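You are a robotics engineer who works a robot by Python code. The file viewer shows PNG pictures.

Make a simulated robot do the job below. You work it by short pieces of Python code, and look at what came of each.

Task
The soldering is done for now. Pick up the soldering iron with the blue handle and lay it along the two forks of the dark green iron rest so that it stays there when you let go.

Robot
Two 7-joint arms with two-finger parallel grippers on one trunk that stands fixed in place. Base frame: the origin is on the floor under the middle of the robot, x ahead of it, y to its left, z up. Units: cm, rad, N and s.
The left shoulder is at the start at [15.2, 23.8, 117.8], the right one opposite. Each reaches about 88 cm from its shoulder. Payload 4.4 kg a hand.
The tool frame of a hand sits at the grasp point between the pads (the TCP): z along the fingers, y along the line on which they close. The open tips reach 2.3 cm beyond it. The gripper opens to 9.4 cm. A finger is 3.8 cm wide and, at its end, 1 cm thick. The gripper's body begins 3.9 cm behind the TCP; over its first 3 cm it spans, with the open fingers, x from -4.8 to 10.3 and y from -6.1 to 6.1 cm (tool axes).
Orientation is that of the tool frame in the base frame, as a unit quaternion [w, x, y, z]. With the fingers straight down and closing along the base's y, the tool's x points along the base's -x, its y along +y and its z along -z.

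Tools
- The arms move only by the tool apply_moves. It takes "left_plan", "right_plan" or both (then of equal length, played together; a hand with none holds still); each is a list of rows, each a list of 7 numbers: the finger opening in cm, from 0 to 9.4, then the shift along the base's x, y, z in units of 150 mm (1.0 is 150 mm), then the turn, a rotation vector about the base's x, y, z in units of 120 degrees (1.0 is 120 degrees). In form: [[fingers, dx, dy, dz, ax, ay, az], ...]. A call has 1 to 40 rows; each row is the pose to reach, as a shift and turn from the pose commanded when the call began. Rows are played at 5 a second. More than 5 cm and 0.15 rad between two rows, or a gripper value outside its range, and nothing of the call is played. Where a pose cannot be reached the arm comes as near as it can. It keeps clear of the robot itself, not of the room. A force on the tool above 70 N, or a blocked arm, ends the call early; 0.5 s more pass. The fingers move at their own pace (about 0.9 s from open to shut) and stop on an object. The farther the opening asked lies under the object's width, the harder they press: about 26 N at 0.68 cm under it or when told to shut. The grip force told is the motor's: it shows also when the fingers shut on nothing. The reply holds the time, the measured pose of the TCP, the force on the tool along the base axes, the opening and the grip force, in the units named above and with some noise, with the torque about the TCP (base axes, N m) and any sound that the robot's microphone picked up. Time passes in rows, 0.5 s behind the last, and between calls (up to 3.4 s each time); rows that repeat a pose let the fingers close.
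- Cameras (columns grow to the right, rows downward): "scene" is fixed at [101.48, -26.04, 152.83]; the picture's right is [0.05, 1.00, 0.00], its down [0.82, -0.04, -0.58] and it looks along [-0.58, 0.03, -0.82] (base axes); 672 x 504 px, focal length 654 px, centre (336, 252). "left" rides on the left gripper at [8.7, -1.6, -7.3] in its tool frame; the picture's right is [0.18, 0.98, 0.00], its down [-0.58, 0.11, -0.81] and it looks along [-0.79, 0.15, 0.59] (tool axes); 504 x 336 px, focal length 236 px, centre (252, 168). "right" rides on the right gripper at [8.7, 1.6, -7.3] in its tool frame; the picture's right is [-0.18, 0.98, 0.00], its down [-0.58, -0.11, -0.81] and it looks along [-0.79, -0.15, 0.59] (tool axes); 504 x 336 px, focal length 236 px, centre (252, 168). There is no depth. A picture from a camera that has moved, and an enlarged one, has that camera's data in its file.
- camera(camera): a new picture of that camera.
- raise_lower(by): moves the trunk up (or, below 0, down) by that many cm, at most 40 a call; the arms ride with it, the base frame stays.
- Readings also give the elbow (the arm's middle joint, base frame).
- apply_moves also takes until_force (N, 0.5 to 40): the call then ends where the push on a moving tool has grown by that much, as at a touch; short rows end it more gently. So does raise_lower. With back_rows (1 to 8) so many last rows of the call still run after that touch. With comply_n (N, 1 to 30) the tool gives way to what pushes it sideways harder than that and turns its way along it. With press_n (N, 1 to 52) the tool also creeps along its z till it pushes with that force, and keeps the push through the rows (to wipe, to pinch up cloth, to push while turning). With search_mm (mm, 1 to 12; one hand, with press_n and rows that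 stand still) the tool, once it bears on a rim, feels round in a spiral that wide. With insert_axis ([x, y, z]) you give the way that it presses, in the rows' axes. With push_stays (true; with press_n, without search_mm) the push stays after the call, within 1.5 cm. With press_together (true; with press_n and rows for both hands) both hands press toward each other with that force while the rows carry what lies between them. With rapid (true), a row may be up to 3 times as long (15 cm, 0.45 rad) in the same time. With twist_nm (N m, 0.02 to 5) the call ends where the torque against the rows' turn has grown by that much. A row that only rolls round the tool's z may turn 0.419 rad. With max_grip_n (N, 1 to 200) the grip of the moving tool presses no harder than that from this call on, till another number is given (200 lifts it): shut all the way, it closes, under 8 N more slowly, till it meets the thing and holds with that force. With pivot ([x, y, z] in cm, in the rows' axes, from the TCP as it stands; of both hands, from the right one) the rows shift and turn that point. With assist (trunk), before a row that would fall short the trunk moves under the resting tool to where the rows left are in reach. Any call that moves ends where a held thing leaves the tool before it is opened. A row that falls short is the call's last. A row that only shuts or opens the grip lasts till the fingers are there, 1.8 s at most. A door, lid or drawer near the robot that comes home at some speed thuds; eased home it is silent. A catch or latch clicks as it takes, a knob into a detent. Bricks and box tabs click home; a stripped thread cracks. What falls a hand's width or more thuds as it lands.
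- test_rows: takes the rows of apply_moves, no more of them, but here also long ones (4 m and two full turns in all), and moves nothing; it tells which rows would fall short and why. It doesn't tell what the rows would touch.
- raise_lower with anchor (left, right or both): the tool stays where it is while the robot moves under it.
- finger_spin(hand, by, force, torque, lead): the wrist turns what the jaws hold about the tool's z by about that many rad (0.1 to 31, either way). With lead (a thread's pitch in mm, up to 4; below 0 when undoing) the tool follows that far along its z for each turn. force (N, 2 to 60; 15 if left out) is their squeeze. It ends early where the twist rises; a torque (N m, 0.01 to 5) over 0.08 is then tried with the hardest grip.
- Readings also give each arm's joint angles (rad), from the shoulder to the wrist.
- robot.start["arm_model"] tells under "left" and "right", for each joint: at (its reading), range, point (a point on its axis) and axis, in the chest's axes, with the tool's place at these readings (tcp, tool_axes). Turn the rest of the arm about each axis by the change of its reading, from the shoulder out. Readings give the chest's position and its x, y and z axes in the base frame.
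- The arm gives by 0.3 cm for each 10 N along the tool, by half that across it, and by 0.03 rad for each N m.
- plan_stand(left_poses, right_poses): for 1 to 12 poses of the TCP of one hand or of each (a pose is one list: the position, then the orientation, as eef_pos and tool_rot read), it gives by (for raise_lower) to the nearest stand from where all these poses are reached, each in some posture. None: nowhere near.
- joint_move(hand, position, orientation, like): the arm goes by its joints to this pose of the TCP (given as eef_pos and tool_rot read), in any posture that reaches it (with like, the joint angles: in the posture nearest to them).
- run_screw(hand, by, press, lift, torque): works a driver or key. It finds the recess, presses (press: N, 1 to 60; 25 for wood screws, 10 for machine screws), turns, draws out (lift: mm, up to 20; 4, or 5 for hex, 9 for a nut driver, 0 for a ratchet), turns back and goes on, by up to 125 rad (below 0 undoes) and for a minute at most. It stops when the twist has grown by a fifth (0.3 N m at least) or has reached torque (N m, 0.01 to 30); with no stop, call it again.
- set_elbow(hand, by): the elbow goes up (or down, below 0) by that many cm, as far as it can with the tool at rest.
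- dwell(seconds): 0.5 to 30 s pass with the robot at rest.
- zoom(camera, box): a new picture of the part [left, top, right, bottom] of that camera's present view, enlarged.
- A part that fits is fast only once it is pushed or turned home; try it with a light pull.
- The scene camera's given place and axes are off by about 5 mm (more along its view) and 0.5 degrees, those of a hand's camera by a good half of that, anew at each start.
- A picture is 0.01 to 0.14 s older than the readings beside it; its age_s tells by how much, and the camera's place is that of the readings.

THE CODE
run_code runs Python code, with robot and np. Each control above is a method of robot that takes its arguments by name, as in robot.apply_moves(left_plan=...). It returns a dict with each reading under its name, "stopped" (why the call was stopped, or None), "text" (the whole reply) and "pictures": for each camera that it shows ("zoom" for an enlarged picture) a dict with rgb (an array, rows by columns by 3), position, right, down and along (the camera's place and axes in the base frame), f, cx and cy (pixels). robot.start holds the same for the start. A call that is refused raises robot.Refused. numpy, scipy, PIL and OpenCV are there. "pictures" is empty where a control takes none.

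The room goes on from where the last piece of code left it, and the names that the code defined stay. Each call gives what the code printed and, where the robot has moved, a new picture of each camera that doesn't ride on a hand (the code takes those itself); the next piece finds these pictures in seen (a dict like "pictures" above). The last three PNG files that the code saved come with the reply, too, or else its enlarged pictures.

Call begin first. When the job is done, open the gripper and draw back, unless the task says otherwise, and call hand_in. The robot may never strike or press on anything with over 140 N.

Request:
begin()

```text
The code runs in /workdir/runs/start0.
time: 0.0
left_eef_pos: [55.88, -2.45, 106.63]
left_tool_rot: [0.0, 0.0, 1.0, 0.0]
left_ft_force: [0.7, 0.0, 0.2]
left_moment: [0.01, 0.0, 0.04]
left_gripper_width: 9.4
left_gripper_force: 0.1
left_joint angles: [1.682, 0.628, -1.026, 1.84, -1.597, 1.794, -1.593]
left_elbow: [52.05, 31.08, 115.35]
right_eef_pos: [44.5, -48.31, 101.25]
right_tool_rot: [0.0, 0.001, 1.0, 0.0]
right_ft_force: [0.9, -0.9, 0.3]
right_moment: [0.01, 0.0, 0.04]
right_gripper_width: 9.41
right_gripper_force: 0.1
right_joint angles: [-0.225, 1.567, 0.524, 2.131, 1.599, -1.574, 0.499]
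right_elbow: [12.66, -61.9, 117.38]
trunk travel left (down, up): [-17.5, 21.3]
chest position: [10.56, -0.07, 116.77]
chest axes: [[0.9576, -0.0002, -0.2881], [0.0002, 1.0, 0.0], [0.2881, -0.0001, 0.9576]]
at 0 s; pictures: scene
```

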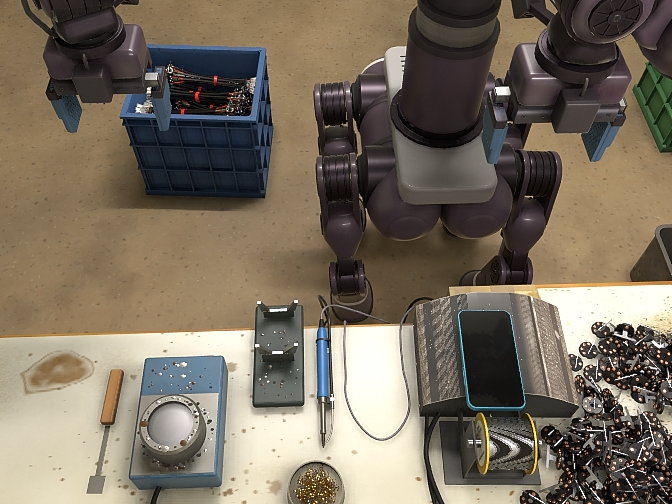

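```python
from PIL import Image
import numpy as np
print(robot.start.keys())
def save(p,name): Image.fromarray(np.asarray(p['rgb'],dtype=np.uint8)).save(name)
r=robot.zoom(camera='scene',box=[230,280,440,470]); z0=r['pictures']['zoom']; save(z0,'z0.png'); print({k:v for k,v in z0.items() if k!='rgb'}, z0['rgb'].shape)
r=robot.camera(camera='left'); save(r['pictures']['left'],'l.png')
r=robot.camera(camera='right'); save(r['pictures']['right'],'r.png'); print(r['text'])
print(robot.start['arm_model'])
```

```text
dict_keys(['stopped', 'text', 'time', 'left_eef_pos', 'left_tool_rot', 'left_ft_force', 'left_moment', 'left_gripper_width', 'left_gripper_force', 'left_joint angles', 'left_elbow', 'right_eef_pos', 'right_tool_rot', 'right_ft_force', 'right_moment', 'right_gripper_width', 'right_gripper_force', 'right_joint angles', 'right_elbow', 'trunk travel left (down, up)', 'chest position', 'chest axes', 'pictures', 'arm_model'])
{'position': array([101.48, -26.04, 152.83]), 'right': array([0.0455, 0.999 , 0.    ]), 'down': array([ 0.816 , -0.0372, -0.5769]), 'along': array([-0.5763,  0.0262, -0.8168]), 'f': 1734.9, 'cx': 338.7, 'cy': -74.3, 'age_s': 0.107} (504, 672, 3)
taken
{'left': {'at': [1.68267, 0.62745, -1.02695, 1.84028, -1.59663, 1.79455, -1.59331], 'range': [[-1.15192, 2.96706], [-0.40143, 2.56563], [-2.56563, 2.56563], [0.03491, 2.51327], [-2.86234, 2.86234], [-2.00713, 2.00713], [-3.00197, 3.00197]], 'point': [[2.0, 17.08, 0.0], [4.17, 23.76, 2.32], [14.74, 26.86, 4.52], [40.08, 31.13, 10.55], [42.67, 20.4, 13.81], [41.67, -2.51, 18.95], [43.25, -2.51, 13.69]], 'axis': [[0.0, -0.9553, -0.2955], [-0.1117, -0.2937, 0.9494], [-0.9409, -0.276, -0.1961], [0.261, -0.2223, -0.9394], [0.0426, 0.9748, -0.2188], [0.9573, 0.0228, 0.2881], [-0.2881, 0.0, 0.9576]], 'slides':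 [False, False, False, False, False, False, False], 'tcp': [46.33, -2.51, 3.44], 'tool_axes': [[-0.9576, -0.0003, -0.2881], [-0.0003, 1.0, -0.0001], [0.2881, 0.0, -0.9576]]}, 'right': {'at': [-0.22445, 1.56713, 0.52412, 2.13175, 1.59925, -1.57429, 0.49882], 'range': [[-1.15192, 2.96706], [-0.40143, 2.56563], [-2.56563, 2.56563], [0.03491, 2.51327], [-2.86234, 2.86234], [-2.00713, 2.00713], [-3.00197, 3.00197]], 'point': [[2.0, -17.08, 0.0], [1.51, -24.46, 0.05], [0.77, -35.67, 0.09], [2.03, -62.02, 1.15], [12.75, -59.51, 4.51], [32.49, -48.28, 10.53], [34.08, -48.28, 5.26]], 'axis': [[0.0, -0.9553, 0.2955], [-0.9749, 0.0658, 0.2126], [-0.0666, -0.9978, 0.0034], [-0.304, 0.0236, 0.9524], [0.8401, 0.478, 0.2563], [0.4577, -0.8783, 0.1379], [0.2881, -0.0002, -0.9576]], 'slides': [False, False, False, False, False, False, False], 'tcp': [37.16, -48.28, -4.98], 'tool_axes': [[-0.9576, 0.0003, -0.2881], [0.0003, 1.0, -0.0001], [0.2881, -0.0002, -0.9576]]}}
at 0 s; pictures: z0.png, l.png, r.png
```

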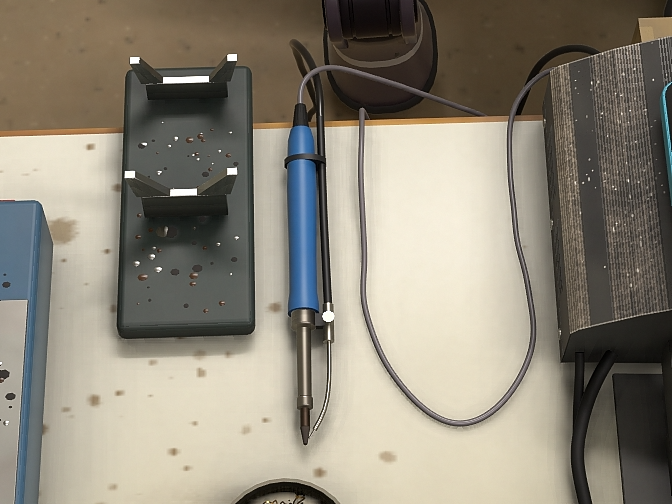

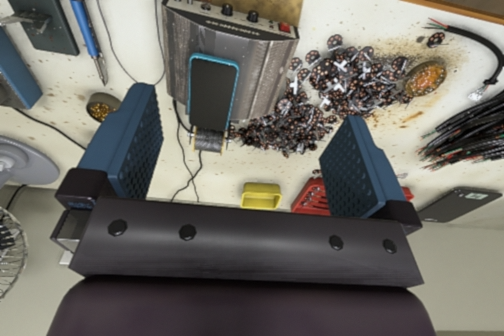

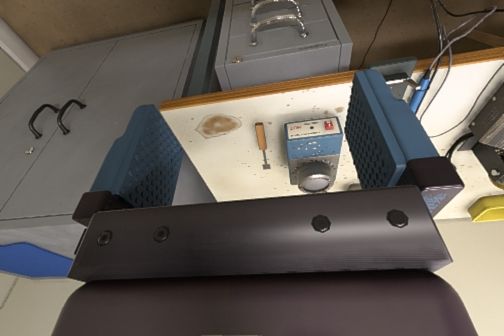

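```python
from scipy.spatial.transform import Rotation as R
def ray(p,u,v):
    d=np.array(p['along'])+ (u-p['cx'])/p['f']*np.array(p['right'])+(v-p['cy'])/p['f']*np.array(p['down'])
    return np.array(p['position'],float), d/np.linalg.norm(d)
def tri(*obs):
    A=np.zeros((3,3));b=np.zeros(3)
    rs=[ray(*o) for o in obs]
    for o,d in rs:
        M=np.eye(3)-np.outer(d,d);A+=M;b+=M@o
    X=np.linalg.solve(A,b)
    return X.round(2),[round(float(np.linalg.norm(np.cross(X-o,d))),2) for o,d in rs]
def onz(p,u,v,z):
    o,d=ray(p,u,v); return (o+d*(z-o[2])/d[2]).round(2)
def proj(p,X):
    q=np.array(X,float)-np.array(p['position']); a=q@np.array(p['along'])
    return np.array([p['cx']+p['f']*(q@np.array(p['right']))/a,p['cy']+p['f']*(q@np.array(p['down']))/a]).round(1)
zl=robot.zoom(camera='left',box=[0,0,180,120])['pictures']['zoom']; save(zl,'zl.png')
zr=robot.zoom(camera='right',box=[324,40,504,160])['pictures']['zoom']; save(zr,'zr.png')
L0=robot.camera(camera='left')['pictures']['left']
R0=robot.camera(camera='right')['pictures']['right']
S0=robot.start['pictures']['scene']
print(tri((z0,306,444),(L0,105,85)))
print(tri((S0,115,370),(R0,259,123)))
print(tri((S0,95,494),(R0,267,169)))
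```

```text
(array([ 76.36, -25.7 ,  77.26]), [0.71, 0.71])
(array([ 64.97, -51.48,  77.2 ]), [0.66, 0.66])
(array([ 79.91, -51.87,  76.54]), [0.48, 0.48])
at 0 s; pictures: zl.png, zr.png
```

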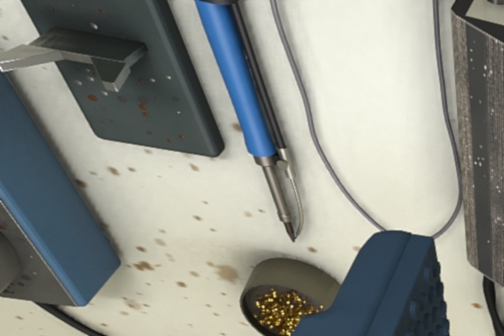

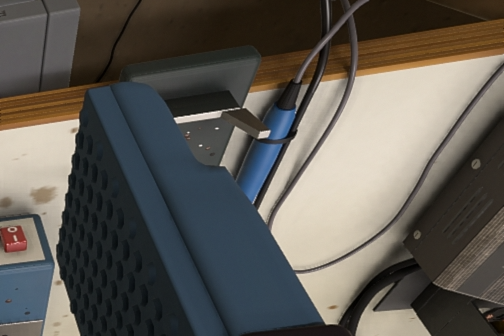

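```python
state={}
def rot(q): return R.from_quat([q[1],q[2],q[3],q[0]])
Rdown=rot([0,0,1,0])
cmd={'pos':np.array(robot.start['right_eef_pos'],float),'rot':Rdown,'g':9.4}
def plan(pos=None,r=None,g=None,step=3.0,astep=0.1,hold=0,n=None):
    pos=cmd['pos'] if pos is None else np.array(pos,float)
    r=cmd['rot'] if r is None else r
    g=cmd['g'] if g is None else g
    d=pos-cmd['pos']; rv=(r*cmd['rot'].inv()).as_rotvec()
    if n is None: n=int(max(1,np.ceil(np.linalg.norm(d)/step),np.ceil(np.linalg.norm(rv)/astep)))
    rows=[[float(g)]+list(map(float,d*k/n/15))+list(map(float,rv*k/n/(2*np.pi/3))) for k in range(1,n+1)]
    rows+= [rows[-1]]*hold
    return rows,pos,r,g
def show(res):
    print({k:res.get(k) for k in ['stopped','time','right_eef_pos','right_tool_rot','right_ft_force','right_moment','right_gripper_width','right_gripper_force','right_elbow']})
    for l in res['text'].split('\n'):
        if not l.startswith(('left_','right_','time','chest','trunk')): print('  >',l)
def move(pos=None,r=None,g=None,step=3.0,astep=0.1,hold=0,n=None,**kw):
    rows,pos,r,g=plan(pos,r,g,step,astep,hold,n)
    res=robot.apply_moves(right_plan=rows,**kw)
    cmd.update(pos=pos,rot=r,g=g)
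    if res['stopped']:
        cmd.update(pos=np.array(res['right_eef_pos'],float),rot=rot(res['right_tool_rot']))
    show(res); state['res']=res
    return res
def cam(name='right',f=None):
    p=robot.camera(camera=name)['pictures'][name]
    if f: save(p,f)
    return p
def zoom(name,box,f=None):
    p=robot.zoom(camera=name,box=box)['pictures']['zoom']
    if f: save(p,f)
    return p
print(robot.test_rows(right_plan=plan([58,-29,98])[0])['text'])
move([58,-29,98])
R1=cam('right','r1.png')
```

```text
every row is in reach
{'stopped': None, 'time': 3.3, 'right_eef_pos': [58.05, -28.95, 98.12], 'right_tool_rot': [0.0, 0.001, 1.0, 0.0], 'right_ft_force': [0.2, 0.1, 0.9], 'right_moment': [0.01, 0.01, -0.01], 'right_gripper_width': 9.41, 'right_gripper_force': 0.0, 'right_elbow': [35.81, -47.42, 133.76]}
  > right joints allow a turn about the tool's z of: [2.269, -3.84]
at 3 s; pictures: scene, r1.png
```

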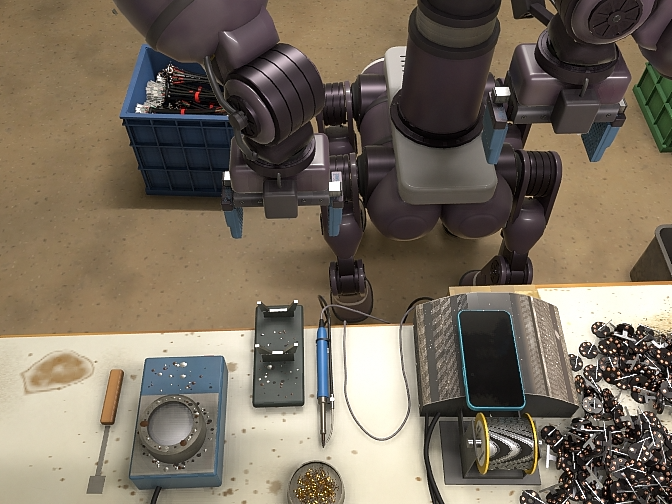

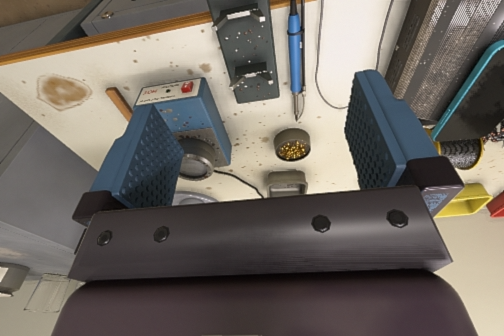

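```python
Z1=zoom('right',[170,0,380,140],'z1.png')
move([49,-29,94],hold=1)
R2=cam('right','r2.png')
Z2=zoom('right',[150,0,390,160],'z2.png')
```

```text
{'stopped': None, 'time': 5.1, 'right_eef_pos': [49.18, -29.02, 93.86], 'right_tool_rot': [0.0, 0.002, 1.0, 0.0], 'right_ft_force': [0.5, 1.0, 0.5], 'right_moment': [-0.01, 0.0, 0.04], 'right_gripper_width': 9.41, 'right_gripper_force': 0.2, 'right_elbow': [33.73, -49.47, 133.37]}
  > right joints allow a turn about the tool's z of: [1.92, -4.014]
at 5 s; pictures: scene, z1.png, r2.png, z2.png
```

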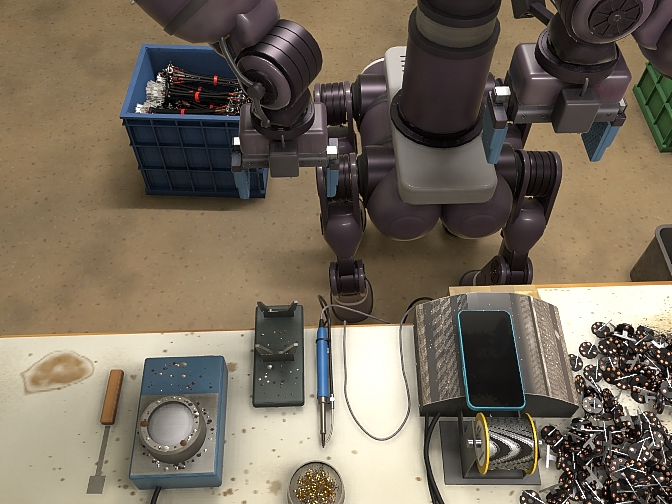

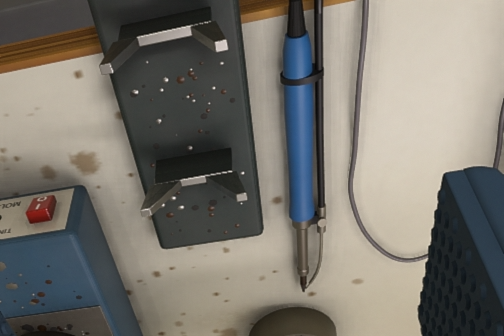

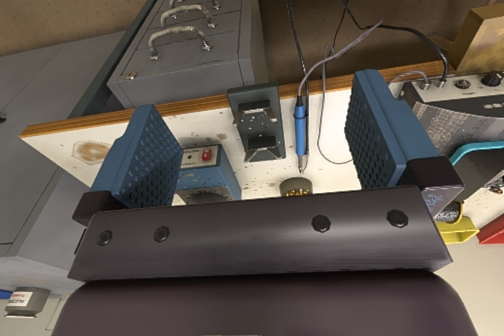

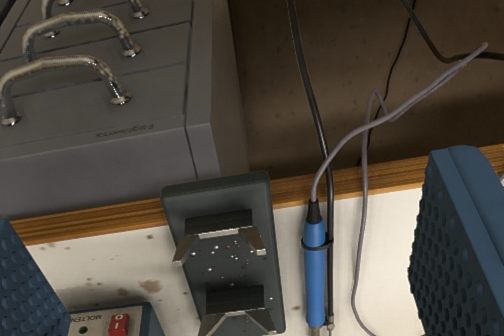

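```python
Z2b=zoom('right',[205,75,340,180],'z2b.png')
zs=zoom('scene',[240,290,352,374],'zs.png')
zs2=zoom('scene',[270,370,382,454],'zs2.png')
for n,a,b in [('rearL',(134,60),(107,68)),('rearR',(232,57),(221,46)),('frontL',(129,174),(146,212)),('frontR',(232,171),(241,197)),('rearfloor',(186,79),(164,35)),('frontfloor',(183,192),(193,181)),('tip',(306,444),(305,292)),('hfront',(303,311),(301,219)),('hrear',(300,126),(297,37)),('band',(302,157),(298,82)),('screw',(328,317),(322,222)),('base fl',(120,335),(161,247)),('base fr',(253,333),(262,234))]:
    print(n,tri((z0,*a),(Z1,*b)))
```

```text
rearL (array([ 58.63, -33.31,  81.43]), [0.57, 0.57])
rearR (array([ 58.65, -28.68,  81.59]), [0.51, 0.51])
frontL (array([ 64.96, -33.34,  82.  ]), [0.57, 0.57])
frontR (array([ 64.96, -28.71,  82.07]), [0.52, 0.52])
rearfloor (array([ 58.61, -31.  ,  79.53]), [0.53, 0.53])
frontfloor (array([ 64.96, -31.04,  80.09]), [0.56, 0.56])
tip (array([ 75.99, -25.69,  77.33]), [0.63, 0.63])
hfront (array([ 69.95, -25.69,  77.71]), [0.56, 0.56])
hrear (array([ 60.41, -25.52,  77.85]), [0.55, 0.55])
band (array([ 62.22, -25.53,  78.03]), [0.51, 0.51])
screw (array([ 70.31, -24.54,  77.8 ]), [0.58, 0.58])
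base fl (array([ 70.68, -34.11,  77.3 ]), [0.53, 0.53])
base fr (array([ 70.81, -28.  ,  77.39]), [0.57, 0.57])
at 5 s; pictures: z2b.png, zs.png, zs2.png
```

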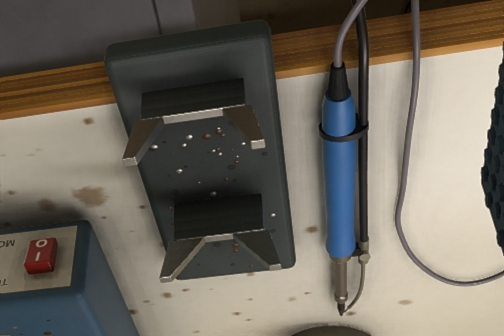

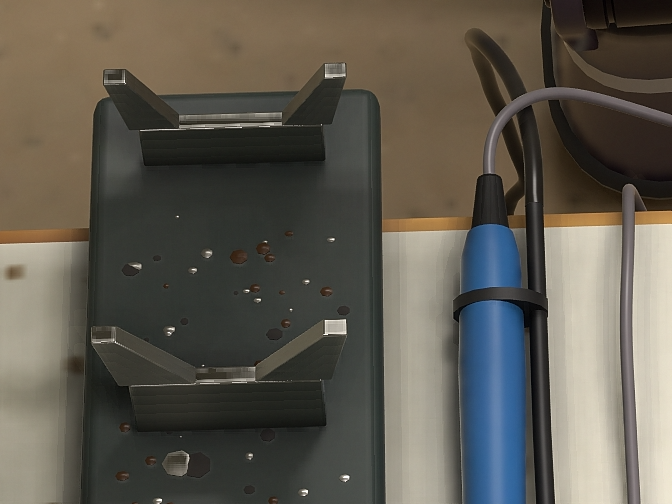

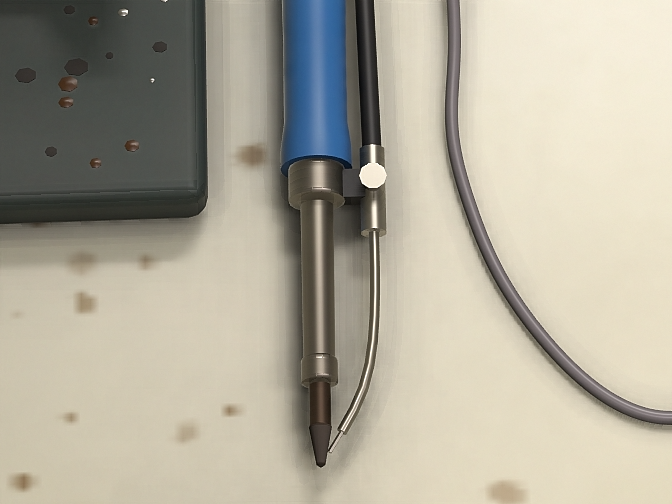

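```python
move([55,-27,91],g=3.0,hold=3)
P3=state['res']
R3=cam('right','r3.png')
Z3=zoom('right',[170,20,350,140],'z3.png')
S3=cam('scene')
c=proj(S3,[55,-27,93]);print(c)
ZS3=zoom('scene',[int(c[0])-75,int(c[1])-65,int(c[0])+75,int(c[1])+47],'zs3.png')
```

```text
{'stopped': None, 'time': 6.7, 'right_eef_pos': [55.19, -26.92, 91.02], 'right_tool_rot': [-0.002, 0.001, 1.0, -0.001], 'right_ft_force': [-0.1, -0.8, 0.2], 'right_moment': [-0.02, 0.02, 0.01], 'right_gripper_width': 2.98, 'right_gripper_force': 0.2, 'right_elbow': [38.33, -46.51, 130.83]}
  > right joints allow a turn about the tool's z of: [1.92, -4.014]
[309.4 222.8]
at 7 s; pictures: scene, r3.png, z3.png, zs3.png
```

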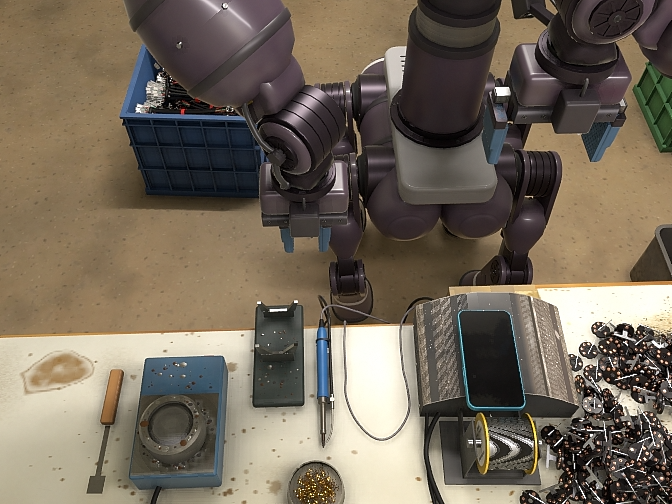

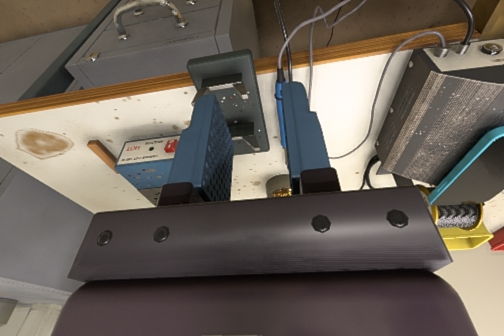

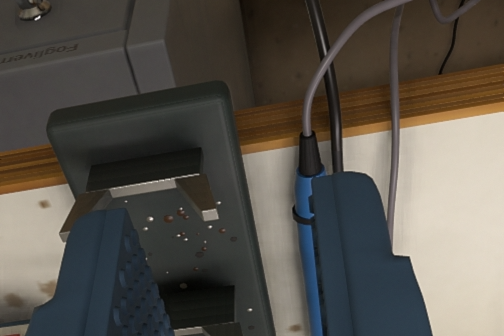

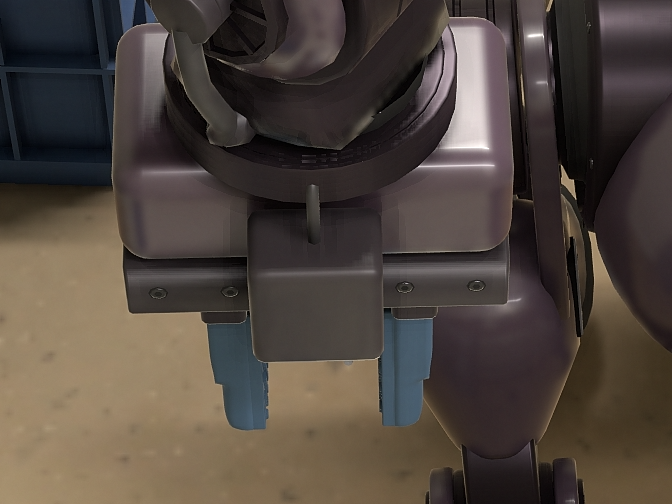

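```python
Rz=lambda a: R.from_rotvec([0,0,np.radians(a)])
print(robot.test_rows(right_plan=plan([63,-38,96],Rz(80)*Rdown,9.4)[0])['text'])
move([55,-29,96],g=9.4)
move([63,-38,96],Rz(80)*Rdown,hold=2)
R4=cam('right','r4.png')
pts=np.array([proj(R4,X) for X in [[55,-34,77],[76,-25,77],[55,-25,77],[71,-34,77]]]);print(pts)
Z4=zoom('right',[170,30,380,170],'z4.png')
```

```text
every row is in reach
{'stopped': None, 'time': 7.8, 'right_eef_pos': [55.11, -28.95, 95.92], 'right_tool_rot': [0.002, 0.0, 1.0, 0.002], 'right_ft_force': [0.0, -0.2, -0.4], 'right_moment': [-0.03, 0.0, 0.02], 'right_gripper_width': 9.35, 'right_gripper_force': 0.2, 'right_elbow': [34.87, -49.04, 131.94]}
  > right joints allow a turn about the tool's z of: [2.094, -3.84]
{'stopped': None, 'time': 11.1, 'right_eef_pos': [63.08, -37.98, 96.02], 'right_tool_rot': [0.002, -0.643, 0.766, 0.0], 'right_ft_force': [0.9, -0.4, -0.6], 'right_moment': [-0.04, -0.01, 0.0], 'right_gripper_width': 9.35, 'right_gripper_force': 0.0, 'right_elbow': [35.58, -50.4, 129.39]}
  > right joints allow a turn about the tool's z of: [4.014, -2.094]
[[344.2   9.6]
 [203.6 126.5]
 [348.2  84.4]
 [202.1  63.4]]
at 11 s; pictures: scene, r4.png, z4.png
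```

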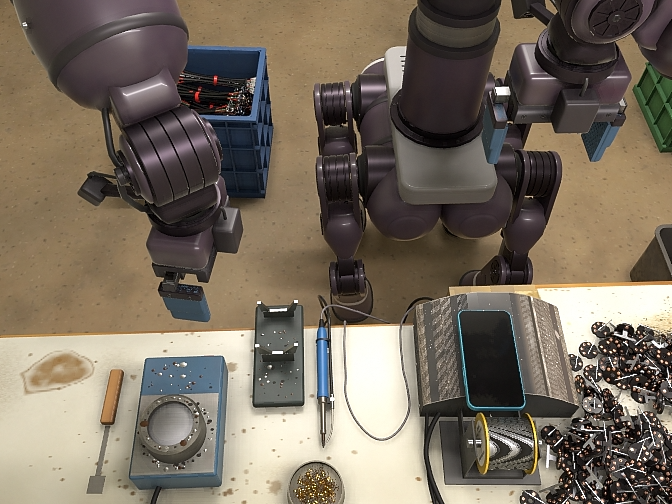

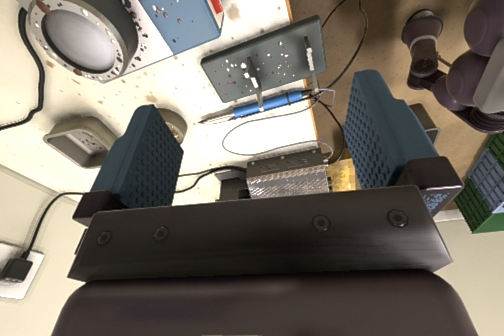

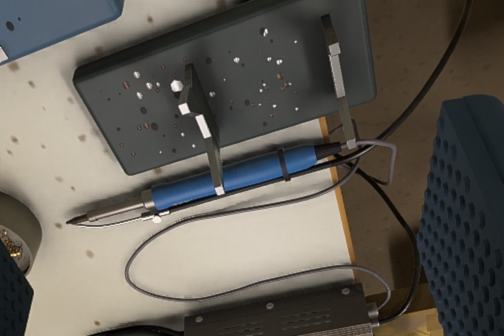

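```python
Z4a=zoom('right',[235,30,340,100],'z4a.png')
Z4b=zoom('right',[190,70,280,130],'z4b.png')
move([64,-43,92.5],Rz(80)*Rdown,hold=2)
R5=cam('right')
Z5=zoom('right',[185,55,350,165],'z5.png')
```

```text
{'stopped': None, 'time': 12.6, 'right_eef_pos': [64.11, -42.96, 92.71], 'right_tool_rot': [0.002, -0.642, 0.766, 0.0], 'right_ft_force': [-0.3, 0.5, 0.1], 'right_moment': [0.01, 0.0, 0.01], 'right_gripper_width': 9.35, 'right_gripper_force': 0.1, 'right_elbow': [36.03, -49.88, 127.9]}
  > right joints allow a turn about the tool's z of: [4.014, -1.92]
at 13 s; pictures: scene, z4a.png, z4b.png, z5.png
```

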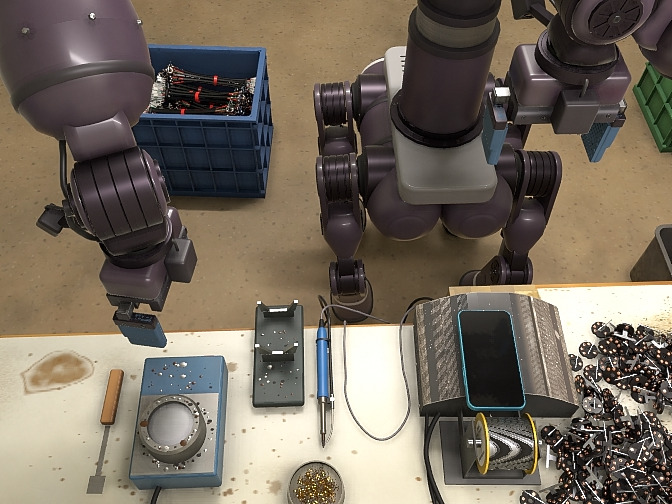

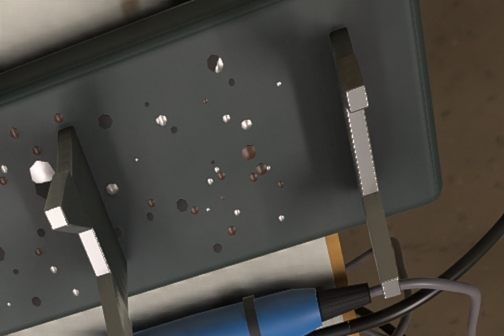

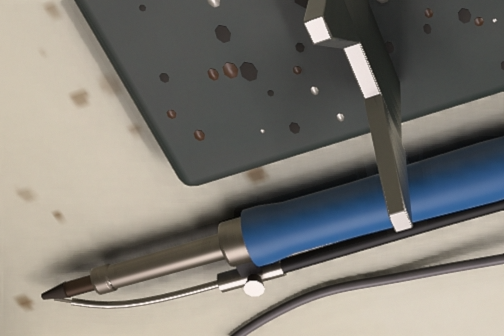

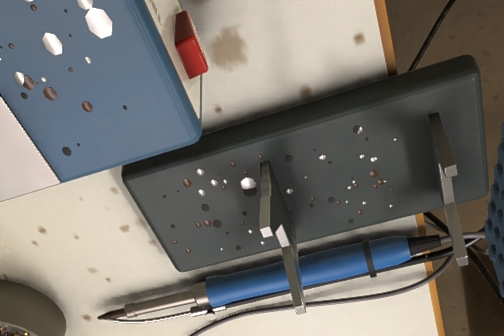

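```python
from scipy.optimize import least_squares
views={'z0':(z0,'s'),'zs':(zs,'s'),'zs2':(zs2,'s'),'Z1':(Z1,'r'),'Z2b':(Z2b,'r'),'Z3':(Z3,'r'),'Z4a':(Z4a,'r'),'Z4b':(Z4b,'r'),'Z5':(Z5,'r'),'Z4':(Z4,'r')}
obs={
'rearL':dict(zs=(115,76),Z1=(107,68),Z2b=(129,161),Z4a=(357,98),Z5=(450,170),Z3=(65,236)),
'rearR':dict(zs=(335,70),Z1=(221,46),Z2b=(258,144),Z4a=(390,288),Z5=(462,262),Z3=(210,215)),
'frontL':dict(zs=(103,333),Z1=(146,212),Z2b=(166,279),Z4a=(56,217),Z4b=(317,30),Z5=(266,232)),
'frontR':dict(zs=(335,327),Z1=(241,197),Z2b=(275,267),Z4b=(401,220),Z5=(302,310)),
'tip':dict(zs2=(320,467),Z1=(305,292),Z2b=(341,314),Z4b=(42,297),Z5=(98,318)),
'screw':dict(zs2=(373,175),Z4b=(254,288),Z1=(322,222),Z2b=(364,258)),
'ffloor':dict(zs=(226,374),Z1=(193,181),Z2b=(219,238),Z4a=(94,252),Z4b=(362,70),Z5=(282,236)),
'rfloor':dict(zs=(231,120),Z1=(164,35),Z2b=(194,115),Z3=(143,187)),
'stainA':dict(zs2=(251,155),Z4b=(257,175),Z1=(277,200)),
'stainB':dict(zs2=(512,493),Z4b=(24,302),Z1=(358,282),Z2b=(404,301)),
'stainC':dict(z0=(62,231),Z1=(85,163),Z2b=(90,196),Z5=(228,47)),
'stainD':dict(zs=(15,272),Z1=(78,75),Z2b=(88,121),Z5=(359,39),Z3=(45,204)),
'blob':dict(zs=(238,257),Z4a=(249,152),Z1=(181,79),Z2b=(207,136),Z5=(376,173)),
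'hrear':dict(zs=(490,227),Z1=(297,35),Z2b=(339,96),Z4a=(318,304),Z5=(409,248),Z3=(310,173)),
}
def corr(p,c):
    B=np.array([p['right'],p['down'],p['along']]).T
    B2=B@R.from_rotvec(c[3:6]).as_matrix()
    q=dict(p); q['position']=np.array(p['position'])+B@c[:3]; q['right'],q['down'],q['along']=B2.T
    return q
def projf(p,X):
    q=np.array(X,float)-np.array(p['position']); a=q@np.array(p['along'])
    return np.array([p['cx']+p['f']*(q@np.array(p['right']))/a,p['cy']+p['f']*(q@np.array(p['down']))/a]),a
def solve():
    names=list(obs)
    X0=np.array([tri(*[(views[v][0],*uv) for v,uv in obs[n].items()])[0] for n in names])
    def res(x):
        c={'s':x[:6],'r':x[6:12]}; X=x[12:].reshape(-1,3); out=[]
        cv={v:corr(p,c[k]) for v,(p,k) in views.items()}
        for n,Xi in zip(names,X):
            for v,uv in obs[n].items():
                u,a=projf(cv[v],Xi); out+=list((u-uv)*a/cv[v]['f']/0.06)
        out+=list(x[:3]/0.5)+list(x[3:6]/0.009)+list(x[6:9]/0.3)+list(x[9:12]/0.005)
        return np.array(out)
    s=least_squares(res,np.r_[np.zeros(12),X0.ravel()],loss='soft_l1')
    print('scene',s.x[:6].round(4),'hand',s.x[6:12].round(4),'rms',np.sqrt(np.mean(res(s.x)**2)))
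    X=s.x[12:].reshape(-1,3); r=res(s.x); i=0
    for n,Xi in zip(names,X):
        m=len(obs[n]); print(n,Xi.round(2),(np.linalg.norm(r[i:i+2*m].reshape(-1,2),axis=1)*0.06).round(2)); i+=2*m
    return s.x[:6],s.x[6:12],dict(zip(names,X))
cs,cr,P=solve()
```

```text
scene [ 0.4023  0.1057 -0.0089 -0.0058  0.0031 -0.0091] hand [-0.0454  0.3085  0.3656 -0.0118 -0.0019 -0.0045] rms 3.798894294460502
rearL [ 59.43 -33.11  81.56] [0.03 0.09 0.03 0.11 0.11 0.11]
rearR [ 59.44 -28.48  81.58] [0.01 0.04 0.02 0.11 0.05 0.03]
frontL [ 65.74 -33.07  82.2 ] [0.04 0.04 0.03 0.05 0.07 0.12]
frontR [ 65.72 -28.48  82.2 ] [0.02 0.02 0.05 0.09 0.11]
tip [ 76.76 -25.48  77.51] [0.06 0.15 0.06 0.1  0.1 ]
screw [ 71.09 -24.3   78.11] [0.04 0.06 0.11 0.08]
ffloor [ 65.74 -30.77  80.28] [0.01 0.03 0.04 0.05 0.05 0.11]
rfloor [ 59.42 -30.78  79.62] [0.02 0.04 0.02 0.03]
stainA [ 70.03 -26.67  76.81] [0.1  0.1  0.04]
stainB [ 77.27 -21.92  76.72] [0.14 2.71 0.16 0.04]
stainC [ 65.81 -36.85  76.69] [0.05 0.04 0.04 0.17]
stainD [ 61.4  -35.63  76.72] [0.02 0.03 0.01 0.09 0.03]
blob [ 61.9  -30.66  78.07] [0.05 0.11 0.04 0.02 0.13]
hrear [ 61.21 -25.32  77.61] [0.07 0.08 0.03 0.07 0.12 0.07]
at 13 s; pictures: none, as the robot has not moved
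```

```python
del obs['stainB']['Z4b']
cs,cr,P=solve()
zsC,zs2C,z0C=corr(zs,cs),corr(zs2,cs),corr(z0,cs)
za=77.55
for n,p,uv in [('hfront L',zs2C,(281,160)),('hfront R',zs2C,(351,160)),('collar front',zs2C,(316,197)),('barrel end',zs2C,(320,378)),('h mid L',zs2C,(283,20)),('h mid R',zs2C,(346,20)),('tube L',zs2C,(356,20)),('tube R',zs2C,(377,20)),('clamp rear',zs2C,(372,148)),('clamp front',zs2C,(374,232)),('clamp R',zs2C,(386,200)),('band L',zsC,(453,310)),('band R',zsC,(548,306)),('hL',zsC,(459,400)),('hR',zsC,(525,400)),('tubeR',zsC,(550,400)),('relief end',zsC,(489,177))]:
    print(n,onz(p,*uv,za))
print('cable',onz(z0C,364,280,76.9),onz(z0C,362,200,76.9),onz(z0C,380,350,76.9))
print('base',onz(zs2C,207,195,77.9),onz(zs2C,207,10,77.9),onz(zsC,383,400,77.9),onz(zsC,378,100,77.9))
print('edge',onz(zsC,420,225,76.7))
move([64,-38,96],Rz(80)*Rdown)
move([62,-25,96],Rdown,g=3.0,hold=2)
```

```text
scene [ 0.3784  0.1278  0.0142 -0.0052  0.003  -0.0126] hand [-0.0857  0.3459  0.3513 -0.0101 -0.0006 -0.0031] rms 0.869636426365143
rearL [ 59.42 -33.11  81.55] [0.02 0.1  0.03 0.11 0.1  0.12]
rearR [ 59.43 -28.48  81.58] [0.   0.05 0.02 0.1  0.05 0.04]
frontL [ 65.74 -33.07  82.17] [0.04 0.05 0.03 0.05 0.06 0.11]
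frontR [ 65.71 -28.47  82.19] [0.02 0.02 0.05 0.08 0.1 ]
tip [ 76.75 -25.46  77.49] [0.03 0.15 0.05 0.06 0.12]
screw [ 71.07 -24.27  78.1 ] [0.02 0.03 0.11 0.09]
ffloor [ 65.73 -30.76  80.26] [0.   0.03 0.04 0.05 0.04 0.11]
rfloor [ 59.4  -30.78  79.61] [0.02 0.05 0.03 0.04]
stainA [ 70.02 -26.65  76.79] [0.09 0.07 0.04]
stainB [ 77.17 -21.79  76.81] [0.03 0.04 0.17]
stainC [ 65.8  -36.84  76.65] [0.06 0.04 0.04 0.17]
stainD [ 61.38 -35.62  76.68] [0.02 0.03 0.01 0.09 0.04]
blob [ 61.88 -30.64  78.05] [0.05 0.1  0.05 0.03 0.13]
hrear [ 61.19 -25.31  77.6 ] [0.08 0.1  0.04 0.07 0.13 0.08]
hfront L [ 70.48 -26.12  77.55]
hfront R [ 70.53 -24.7   77.55]
collar front [ 71.29 -25.43  77.55]
barrel end [ 75.02 -25.45  77.55]
h mid L [ 67.42 -26.02  77.55]
h mid R [ 67.47 -24.71  77.55]
tube L [ 67.47 -24.51  77.55]
tube R [ 67.49 -24.07  77.55]
clamp rear [ 70.29 -24.27  77.55]
clamp front [ 72.07 -24.29  77.55]
clamp R [ 71.4  -24.03  77.55]
band L [ 63.04 -26.14  77.55]
band R [ 63.01 -24.11  77.55]
hL [ 65.15 -26.05  77.55]
hR [ 65.2  -24.67  77.55]
tubeR [ 65.21 -24.14  77.55]
relief end [ 59.84 -25.29  77.55]
cable [ 68.88 -22.54  76.9 ] [ 64.78 -22.45  76.9 ] [ 72.3  -21.97  76.9 ]
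base [ 71.32 -27.61  77.9 ] [ 67.31 -27.58  77.9 ] [ 65.27 -27.64  77.9 ] [ 58.03 -27.69  77.9 ]
edge [ 60.52 -26.83  76.7 ]
{'stopped': None, 'time': 13.7, 'right_eef_pos': [64.29, -37.96, 96.1], 'right_tool_rot': [0.002, -0.642, 0.766, 0.0], 'right_ft_force': [0.1, -0.3, -0.2], 'right_moment': [0.03, -0.03, 0.01], 'right_gripper_width': 9.35, 'right_gripper_force': 0.1, 'right_elbow': [36.36, -48.65, 129.91]}
  > right joints allow a turn about the tool's z of: [4.014, -2.094]
{'stopped': None, 'time': 17.2, 'right_eef_pos': [62.21, -25.92, 96.2], 'right_tool_rot': [0.001, -0.041, 0.999, -0.002], 'right_ft_force': [0.5, -0.4, 0.4], 'right_moment': [0.0, -0.01, -0.02], 'right_gripper_width': 2.96, 'right_gripper_force': 0.0, 'right_elbow': [38.96, -46.88, 127.24]}
  > right hand out of reach, approached as far as the arm can: row 14 (row 14: joint 1, 2 at its end (1 is at the shoulder); short by 0.9 cm and 0.087 rad)
  > right joints allow a turn about the tool's z of: [2.094, -3.665]
at 17 s; pictures: scene
```

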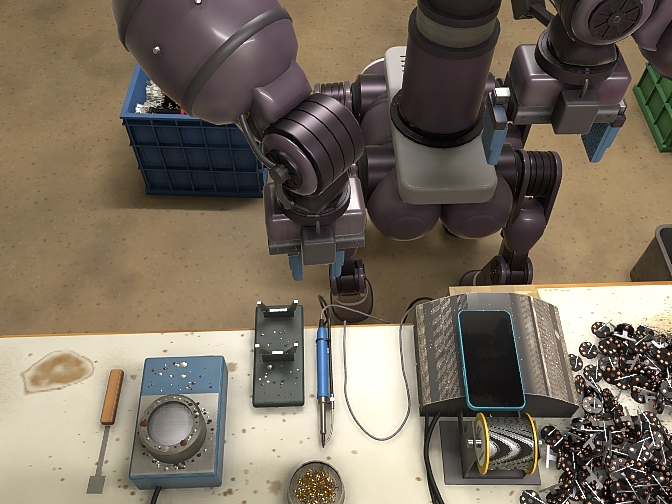

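```python
res=state['res']; print(res['right_joint angles'],res['chest position'],res['trunk travel left (down, up)'])
cmd.update(pos=np.array(res['right_eef_pos'],float),rot=rot(res['right_tool_rot']))
for tgt in [[67.5,-25,88],[67.5,-25,79.3],[62.5,-30.8,82]]:
    print(tgt,robot.test_rows(right_plan=plan(tgt,Rdown)[0])['text'])
q=[0,0,1,0]
print(robot.plan_stand(right_poses=[[67.5,-25,88]+q,[67.5,-25,79.3]+q,[62.5,-30.8,82]+q,[62.5,-30.8,90]+q])['text'])
```

```text
[-1.154, 2.562, 1.225, 1.726, 1.815, -1.1, 0.761] [10.33, 0.02, 116.75] [-17.5, 21.3]
[67.5, -25, 88] right hand would fall short: row 1, 2, 3, 4 (row 1: joint 1, 2 at its end (1 is at the shoulder); short by 2.3 cm and 0.017 rad; another posture of the arm reaches the last pose; with assist the robot looks for a place from which the rows are in reach)
[67.5, -25, 79.3] right hand would fall short: row 1, 2, 3, 4, 5, 6 (row 1: joint 1, 2 at its end (1 is at the shoulder); short by 2.8 cm and 0.017 rad; another posture of the arm reaches the last pose; with assist the robot looks for a place from which the rows are in reach)
[62.5, -30.8, 82] right hand would fall short: row 1, 2, 3, 4, 5, 6 (row 1: joint 1, 2 at its end (1 is at the shoulder); short by 1.7 cm and 0.017 rad; another posture of the arm reaches the last pose; with assist the robot looks for a place from which the rows are in reach)
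by: -10.0
at 17 s; pictures: scene
```

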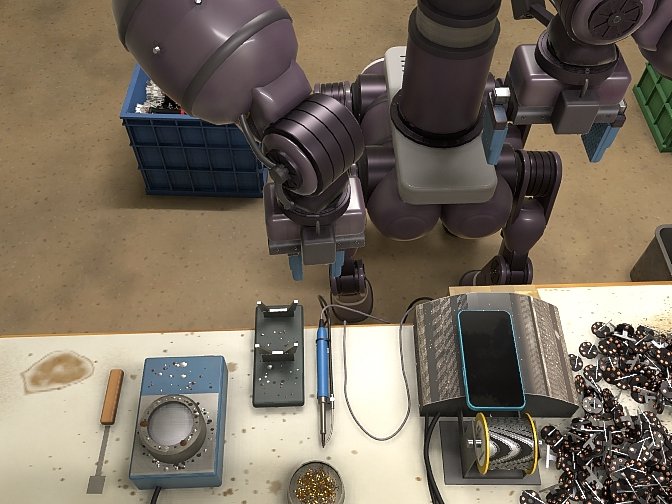

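```python
AM=robot.start['arm_model']
def fk(hand,qv,res):
    m=AM[hand]; Rm=np.eye(3); t=np.zeros(3); pts=[]
    for i in range(7):
        a=np.array(m['axis'][i]);a=a/np.linalg.norm(a);p=np.array(m['point'][i])
        pts.append(Rm@p+t)
        Ri=R.from_rotvec(a*(qv[i]-m['at'][i])).as_matrix()
        t=Rm@(p-Ri@p)+t; Rm=Rm@Ri
    C=np.array(res['chest axes']).T; c=np.array(res['chest position'])
    return C@(Rm@np.array(m['tcp'])+t)+c, C@Rm@np.array(m['tool_axes']).T, [C@p+c for p in pts]
x,Rm,pts=fk('right',res['right_joint angles'],res); print(x,Rm.round(2),pts[3])
def ik(hand,pos,r,q0,res,w=0.0):
    rg=np.array(AM[hand]['range']); mid=rg.mean(1); hw=(rg[:,1]-rg[:,0])/2
    def f(qv):
        x,Rm,_=fk(hand,qv,res)
        return np.r_[x-pos,30*(R.from_matrix(Rm)*r.inv()).as_rotvec(),w*((qv-mid)/hw)**3]
    s=least_squares(f,np.clip(q0,rg[:,0]+1e-3,rg[:,1]-1e-3),bounds=(rg[:,0],rg[:,1]))
    return s.x,np.linalg.norm(f(s.x)[:6]),np.min(np.minimum(s.x-rg[:,0],rg[:,1]-s.x))
rng=np.random.default_rng(0); rg=np.array(AM['right']['range'])
for tgt in [[67.5,-25,79.3],[62,-27,96]]:
    sols=[]
    for i in range(25):
        qv,e,mg=ik('right',np.array(tgt),Rdown,rng.uniform(rg[:,0],rg[:,1]),res,0.3)
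        if e<0.3 and not any(np.abs(qv-s).max()<0.15 for s in sols):
            sols.append(qv); print(tgt,qv.round(2),round(e,2),round(mg,2),fk('right',qv,res)[2][3].round(1))
```

```text
[ 62.06386589 -25.88977947  96.14680365] [[-1.   -0.08  0.  ]
 [-0.08  1.   -0.  ]
 [-0.   -0.   -1.  ]] [ 38.94851436 -46.97876499 127.35506334]
[67.5, -25, 79.3] [ 1.34  0.99 -1.36  1.5   1.38 -1.2   0.83] 0.0 0.81 [ 43.6 -46.5 108.6]
[67.5, -25, 79.3] [ 1.86 -0.32  2.22  1.49 -1.41 -1.15 -0.88] 0.0 0.09 [ 45.3  -2.8 110.2]
[67.5, -25, 79.3] [ 1.45  1.   -1.54  1.5  -1.67  1.1  -2.3 ] 0.0 0.71 [ 44.8 -45.8 111.4]
[67.5, -25, 79.3] [ 1.89 -0.29  2.28  1.49  1.69  1.1   2.25] 0.0 0.11 [ 45.8  -3.1 111.4]
[62, -27, 96] [ 2.27 -0.28  2.35  1.87  1.51  1.23  2.07] 0.0 0.12 [ 43.7   0.2 123.7]
[62, -27, 96] [ 1.65  1.31 -1.49  1.89 -1.53  1.29 -2.21] 0.0 0.63 [ 39.7 -51.8 121.7]
[62, -27, 96] [ 1.61  1.31 -1.44  1.89  1.6  -1.31  0.93] 0.0 0.63 [ 39.6 -52.  120.9]
[62, -27, 96] [ 2.26 -0.29  2.33  1.88 -1.62 -1.24 -1.08] 0.0 0.11 [ 43.7   0.4 123.2]
[62, -27, 96] [-1.07  2.57  1.09  1.73  1.88 -1.04  0.8 ] 0.01 0.0 [ 38.7 -46.5 129. ]
at 17 s; pictures: none, as the robot has not moved
```

```python
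print(robot.test_rows(right_plan=plan([54,-40,104],Rdown)[0])['text'])
res=move([54,-40,104],Rdown)
qv,e,mg=ik('right',np.array([56,-40,104]),Rdown,np.array([1.61,1.31,-1.44,1.89,1.6,-1.31,0.93]),res,0.3); print(qv,e,mg)
try:
    res=robot.joint_move(hand='right',position=[56,-40,104],orientation=[0,0,1,0],like=[float(a) for a in qv])
    show(res); print(res['right_joint angles']); state['res']=res
    cmd.update(pos=np.array([56,-40,104.]),rot=Rdown)
except robot.Refused as ex: print('refused',ex)
```

```text
every row is in reach
{'stopped': None, 'time': 19.2, 'right_eef_pos': [54.08, -39.94, 103.82], 'right_tool_rot': [0.0, 0.0, 1.0, 0.004], 'right_ft_force': [1.0, 0.0, -0.4], 'right_moment': [0.0, 0.0, 0.01], 'right_gripper_width': 2.96, 'right_gripper_force': 0.0, 'right_elbow': [25.24, -56.4, 131.13]}
  > right joints allow a turn about the tool's z of: [2.443, -3.491]
[ 1.52586054  1.69808643 -1.28218127  2.0062919   1.7386215  -1.39169809
  0.66304546] 0.0009252645087596545 0.5069781007915992
{'stopped': None, 'time': 25.8, 'right_eef_pos': [55.85, -39.99, 104.02], 'right_tool_rot': [0.0, -0.001, 1.0, 0.0], 'right_ft_force': [0.9, -1.0, -0.4], 'right_moment': [0.0, -0.02, 0.01], 'right_gripper_width': 2.96, 'right_gripper_force': 0.1, 'right_elbow': [26.92, -58.64, 124.92]}
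[1.449, 1.698, -1.173, 2.005, 1.737, -1.422, 0.663]
at 26 s; pictures: scene
```

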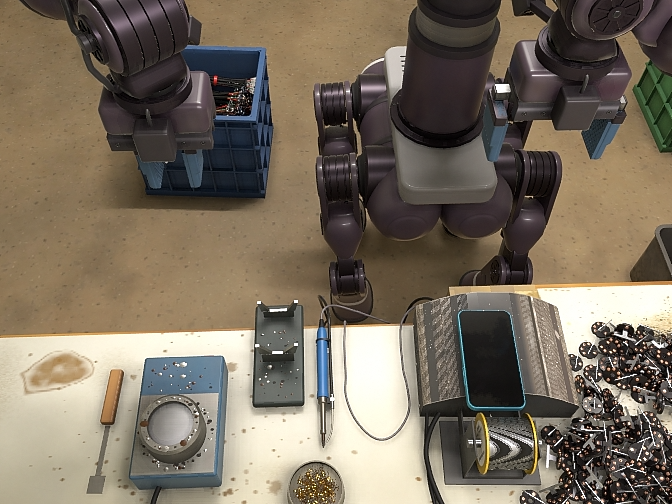

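```python
Rg=Rz(-0.5)*Rdown
for tgt in [[67.3,-25.05,92],[67.3,-25.05,79.1],[62.5,-30.8,82]]:
    print(tgt,robot.test_rows(right_plan=plan(tgt,Rg)[0])['text'])
move([67.3,-25.05,92],Rg,g=2.8)
res=move([67.3,-25.05,84.5],Rg,step=1.5,hold=2,until_force=6)
print(res['right_joint angles'])
R6=cam('right','r6.png'); Z6=zoom('right',[180,0,360,120],'z6.png')
ZS6=zoom('scene',[260,290,400,395],'zs6.png')
```

```text
[67.3, -25.05, 92] every row is in reach
[67.3, -25.05, 79.1] every row is in reach
[62.5, -30.8, 82] every row is in reach
{'stopped': None, 'time': 27.8, 'right_eef_pos': [67.47, -25.1, 92.19], 'right_tool_rot': [-0.002, 0.004, 1.0, 0.0], 'right_ft_force': [-0.4, -0.1, -0.4], 'right_moment': [0.0, 0.03, 0.0], 'right_gripper_width': 2.87, 'right_gripper_force': 0.0, 'right_elbow': [43.09, -48.61, 115.49]}
  > right joints allow a turn about the tool's z of: [2.094, -3.84]
{'stopped': None, 'time': 31.4, 'right_eef_pos': [67.27, -25.08, 84.61], 'right_tool_rot': [-0.001, 0.004, 1.0, 0.0], 'right_ft_force': [-0.1, 0.2, -0.2], 'right_moment': [0.03, 0.0, 0.02], 'right_gripper_width': 2.87, 'right_gripper_force': 0.1, 'right_elbow': [43.46, -48.02, 111.52]}
  > right joints allow a turn about the tool's z of: [2.094, -3.84]
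[1.403, 1.063, -1.351, 1.592, 1.44, -1.262, 0.86]
at 31 s; pictures: scene, r6.png, z6.png, zs6.png
```

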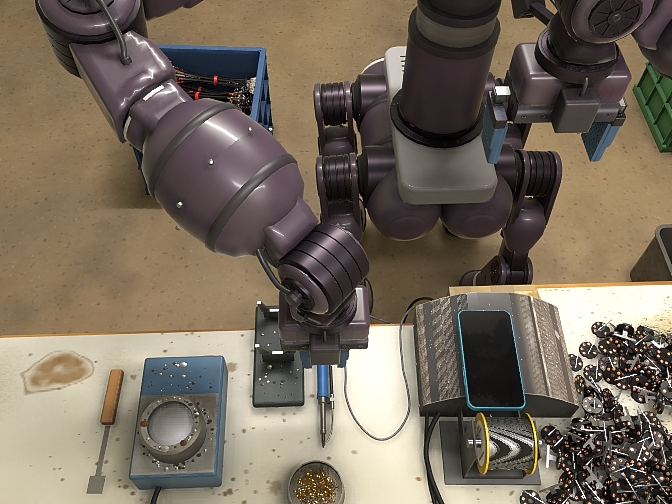

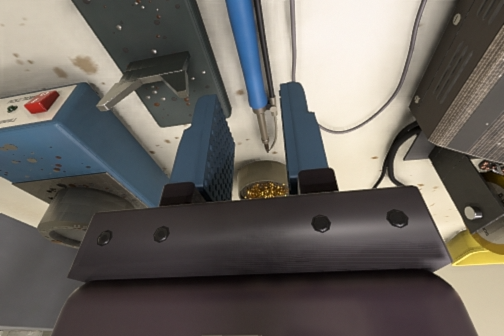

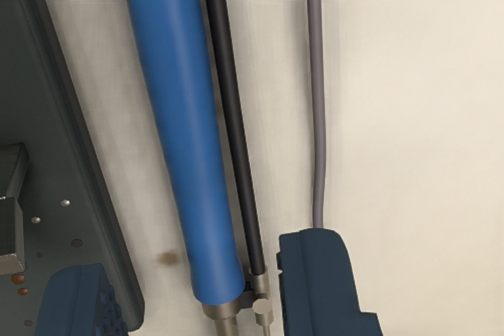

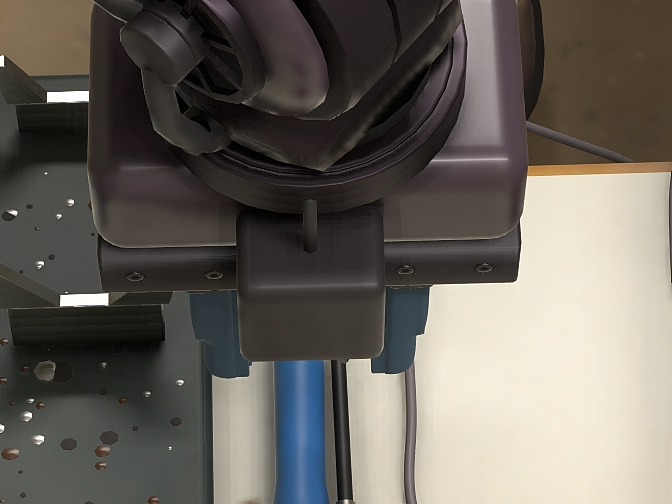

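```python
c=corr(ZS6,cs)
print('fingers',[onz(c,u,v,82.35) for u,v in [(213,374),(251,374),(371,371),(412,371)]])
print('iron',onz(c,275,400,77.45),onz(c,347,400,77.45),'base',onz(c,212,400,77.9),'cable',onz(c,405,400,76.9))
c=corr(Z6,cr)
print('fingers',[onz(c,u,v,82.35) for u,v in [(52,272),(104,264),(280,234),(335,230)]])
print('iron',onz(c,155,130,77.45),onz(c,243,125,77.45),'base',onz(c,85,170,77.9),'cable',onz(c,313,130,76.9))
def weigh(n=40,dt=0.5):
    F=[];M=[]
    for i in range(n):
        r=robot.dwell(seconds=dt); F.append(r['right_ft_force']);M.append(r['right_moment'])
    F=np.array(F);M=np.array(M)
    print('F',F.mean(0).round(3),F.std(0).round(3),'M',M.mean(0).round(4),M.std(0).round(4),r['time'])
    return F.mean(0),M.mean(0)
import time; t=time.time()
print(robot.dwell(seconds=3)['text'])
B0=weigh(30,1.0); print(time.time()-t)
```

```text
fingers [array([ 68.87, -27.47,  82.35]), array([ 68.9 , -26.55,  82.35]), array([ 68.92, -23.63,  82.35]), array([ 68.95, -22.63,  82.35])]
iron [ 67.38 -26.    77.45] [ 67.44 -24.14  77.45] base [ 67.53 -27.62  77.9 ] cable [ 67.24 -22.61  76.9 ]
fingers [array([ 65.87, -27.57,  82.35]), array([ 65.88, -26.62,  82.35]), array([ 65.86, -23.56,  82.35]), array([ 65.95, -22.66,  82.35])]
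iron [ 66.17 -26.01  77.45] [ 66.42 -24.1   77.45] base [ 66.52 -27.69  77.9 ] cable [ 67.11 -22.57  76.9 ]
time: 34.4
left_eef_pos: [55.84, -2.51, 106.67]
left_tool_rot: [0.0, 0.0, 1.0, 0.0]
left_ft_force: [0.1, 0.0, -0.1]
left_mean force: [0.16, -0.01, 0.11]
left_moment: [0.0, -0.02, -0.01]
left_gripper_width: 9.4
left_gripper_force: 0.0
left_joint angles: [1.682, 0.627, -1.026, 1.841, -1.597, 1.796, -1.593]
left_elbow: [51.85, 30.82, 115.29]
right_eef_pos: [67.29, -25.08, 84.6]
right_tool_rot: [-0.001, 0.004, 1.0, 0.0]
right_ft_force: [0.3, 0.5, -0.3]
right_mean force: [0.04, 0.15, 0.16]
right_moment: [-0.03, -0.02, -0.03]
right_gripper_width: 2.87
right_gripper_force: 0.0
right_joint angles: [1.403, 1.063, -1.351, 1.592, 1.44, -1.262, 0.86]
right_elbow: [43.46, -48.02, 111.52]
trunk travel left (down, up): [-17.5, 21.3]
chest position: [10.6, 0.1, 116.69]
chest axes: [[0.9574, 0.0, -0.2888], [0.0, 1.0, 0.0], [0.2888, 0.0, 0.9574]]
F [0.017 0.003 0.077] [0.493 0.487 0.493] M [-0.0033 -0.0047 -0.002 ] [0.0234 0.0214 0.0244] 64.4
38.89927530288696
at 64 s; pictures: scene
```

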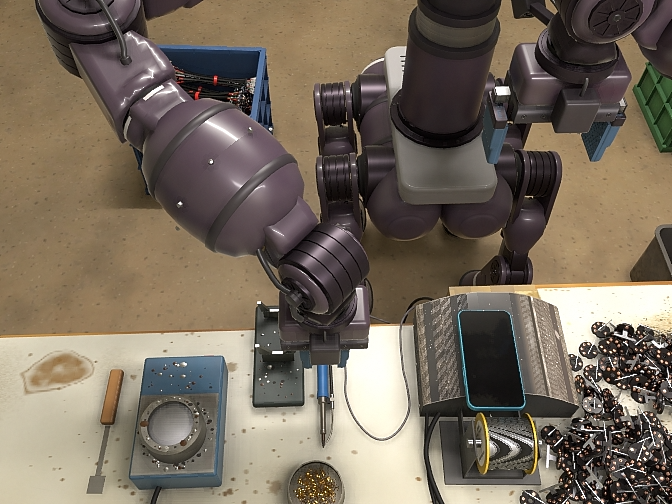

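```python
move(g=2.45,hold=3)
res=move([67.4,-25.05,80.6],step=1.0,hold=1,until_force=4)
R7=cam('right','r7.png'); Z7=zoom('right',[180,30,360,150],'z7.png')
ZS7=zoom('scene',[270,340,382,424],'zs7.png')
```

```text
{'stopped': None, 'time': 65.4, 'right_eef_pos': [67.28, -25.08, 84.6], 'right_tool_rot': [-0.001, 0.004, 1.0, 0.0], 'right_ft_force': [-0.6, -1.0, -0.2], 'right_moment': [-0.01, 0.0, 0.06], 'right_gripper_width': 2.45, 'right_gripper_force': 0.1, 'right_elbow': [43.46, -48.02, 111.52]}
  > right joints allow a turn about the tool's z of: [2.094, -3.84]
{'stopped': None, 'time': 67.4, 'right_eef_pos': [67.56, -25.05, 80.56], 'right_tool_rot': [-0.002, 0.003, 1.0, 0.001], 'right_ft_force': [0.3, 0.4, -0.3], 'right_moment': [-0.01, 0.0, -0.02], 'right_gripper_width': 2.45, 'right_gripper_force': 0.1, 'right_elbow': [43.58, -46.66, 109.41]}
  > right joints allow a turn about the tool's z of: [2.094, -3.84]
at 67 s; pictures: scene, r7.png, z7.png, zs7.png
```

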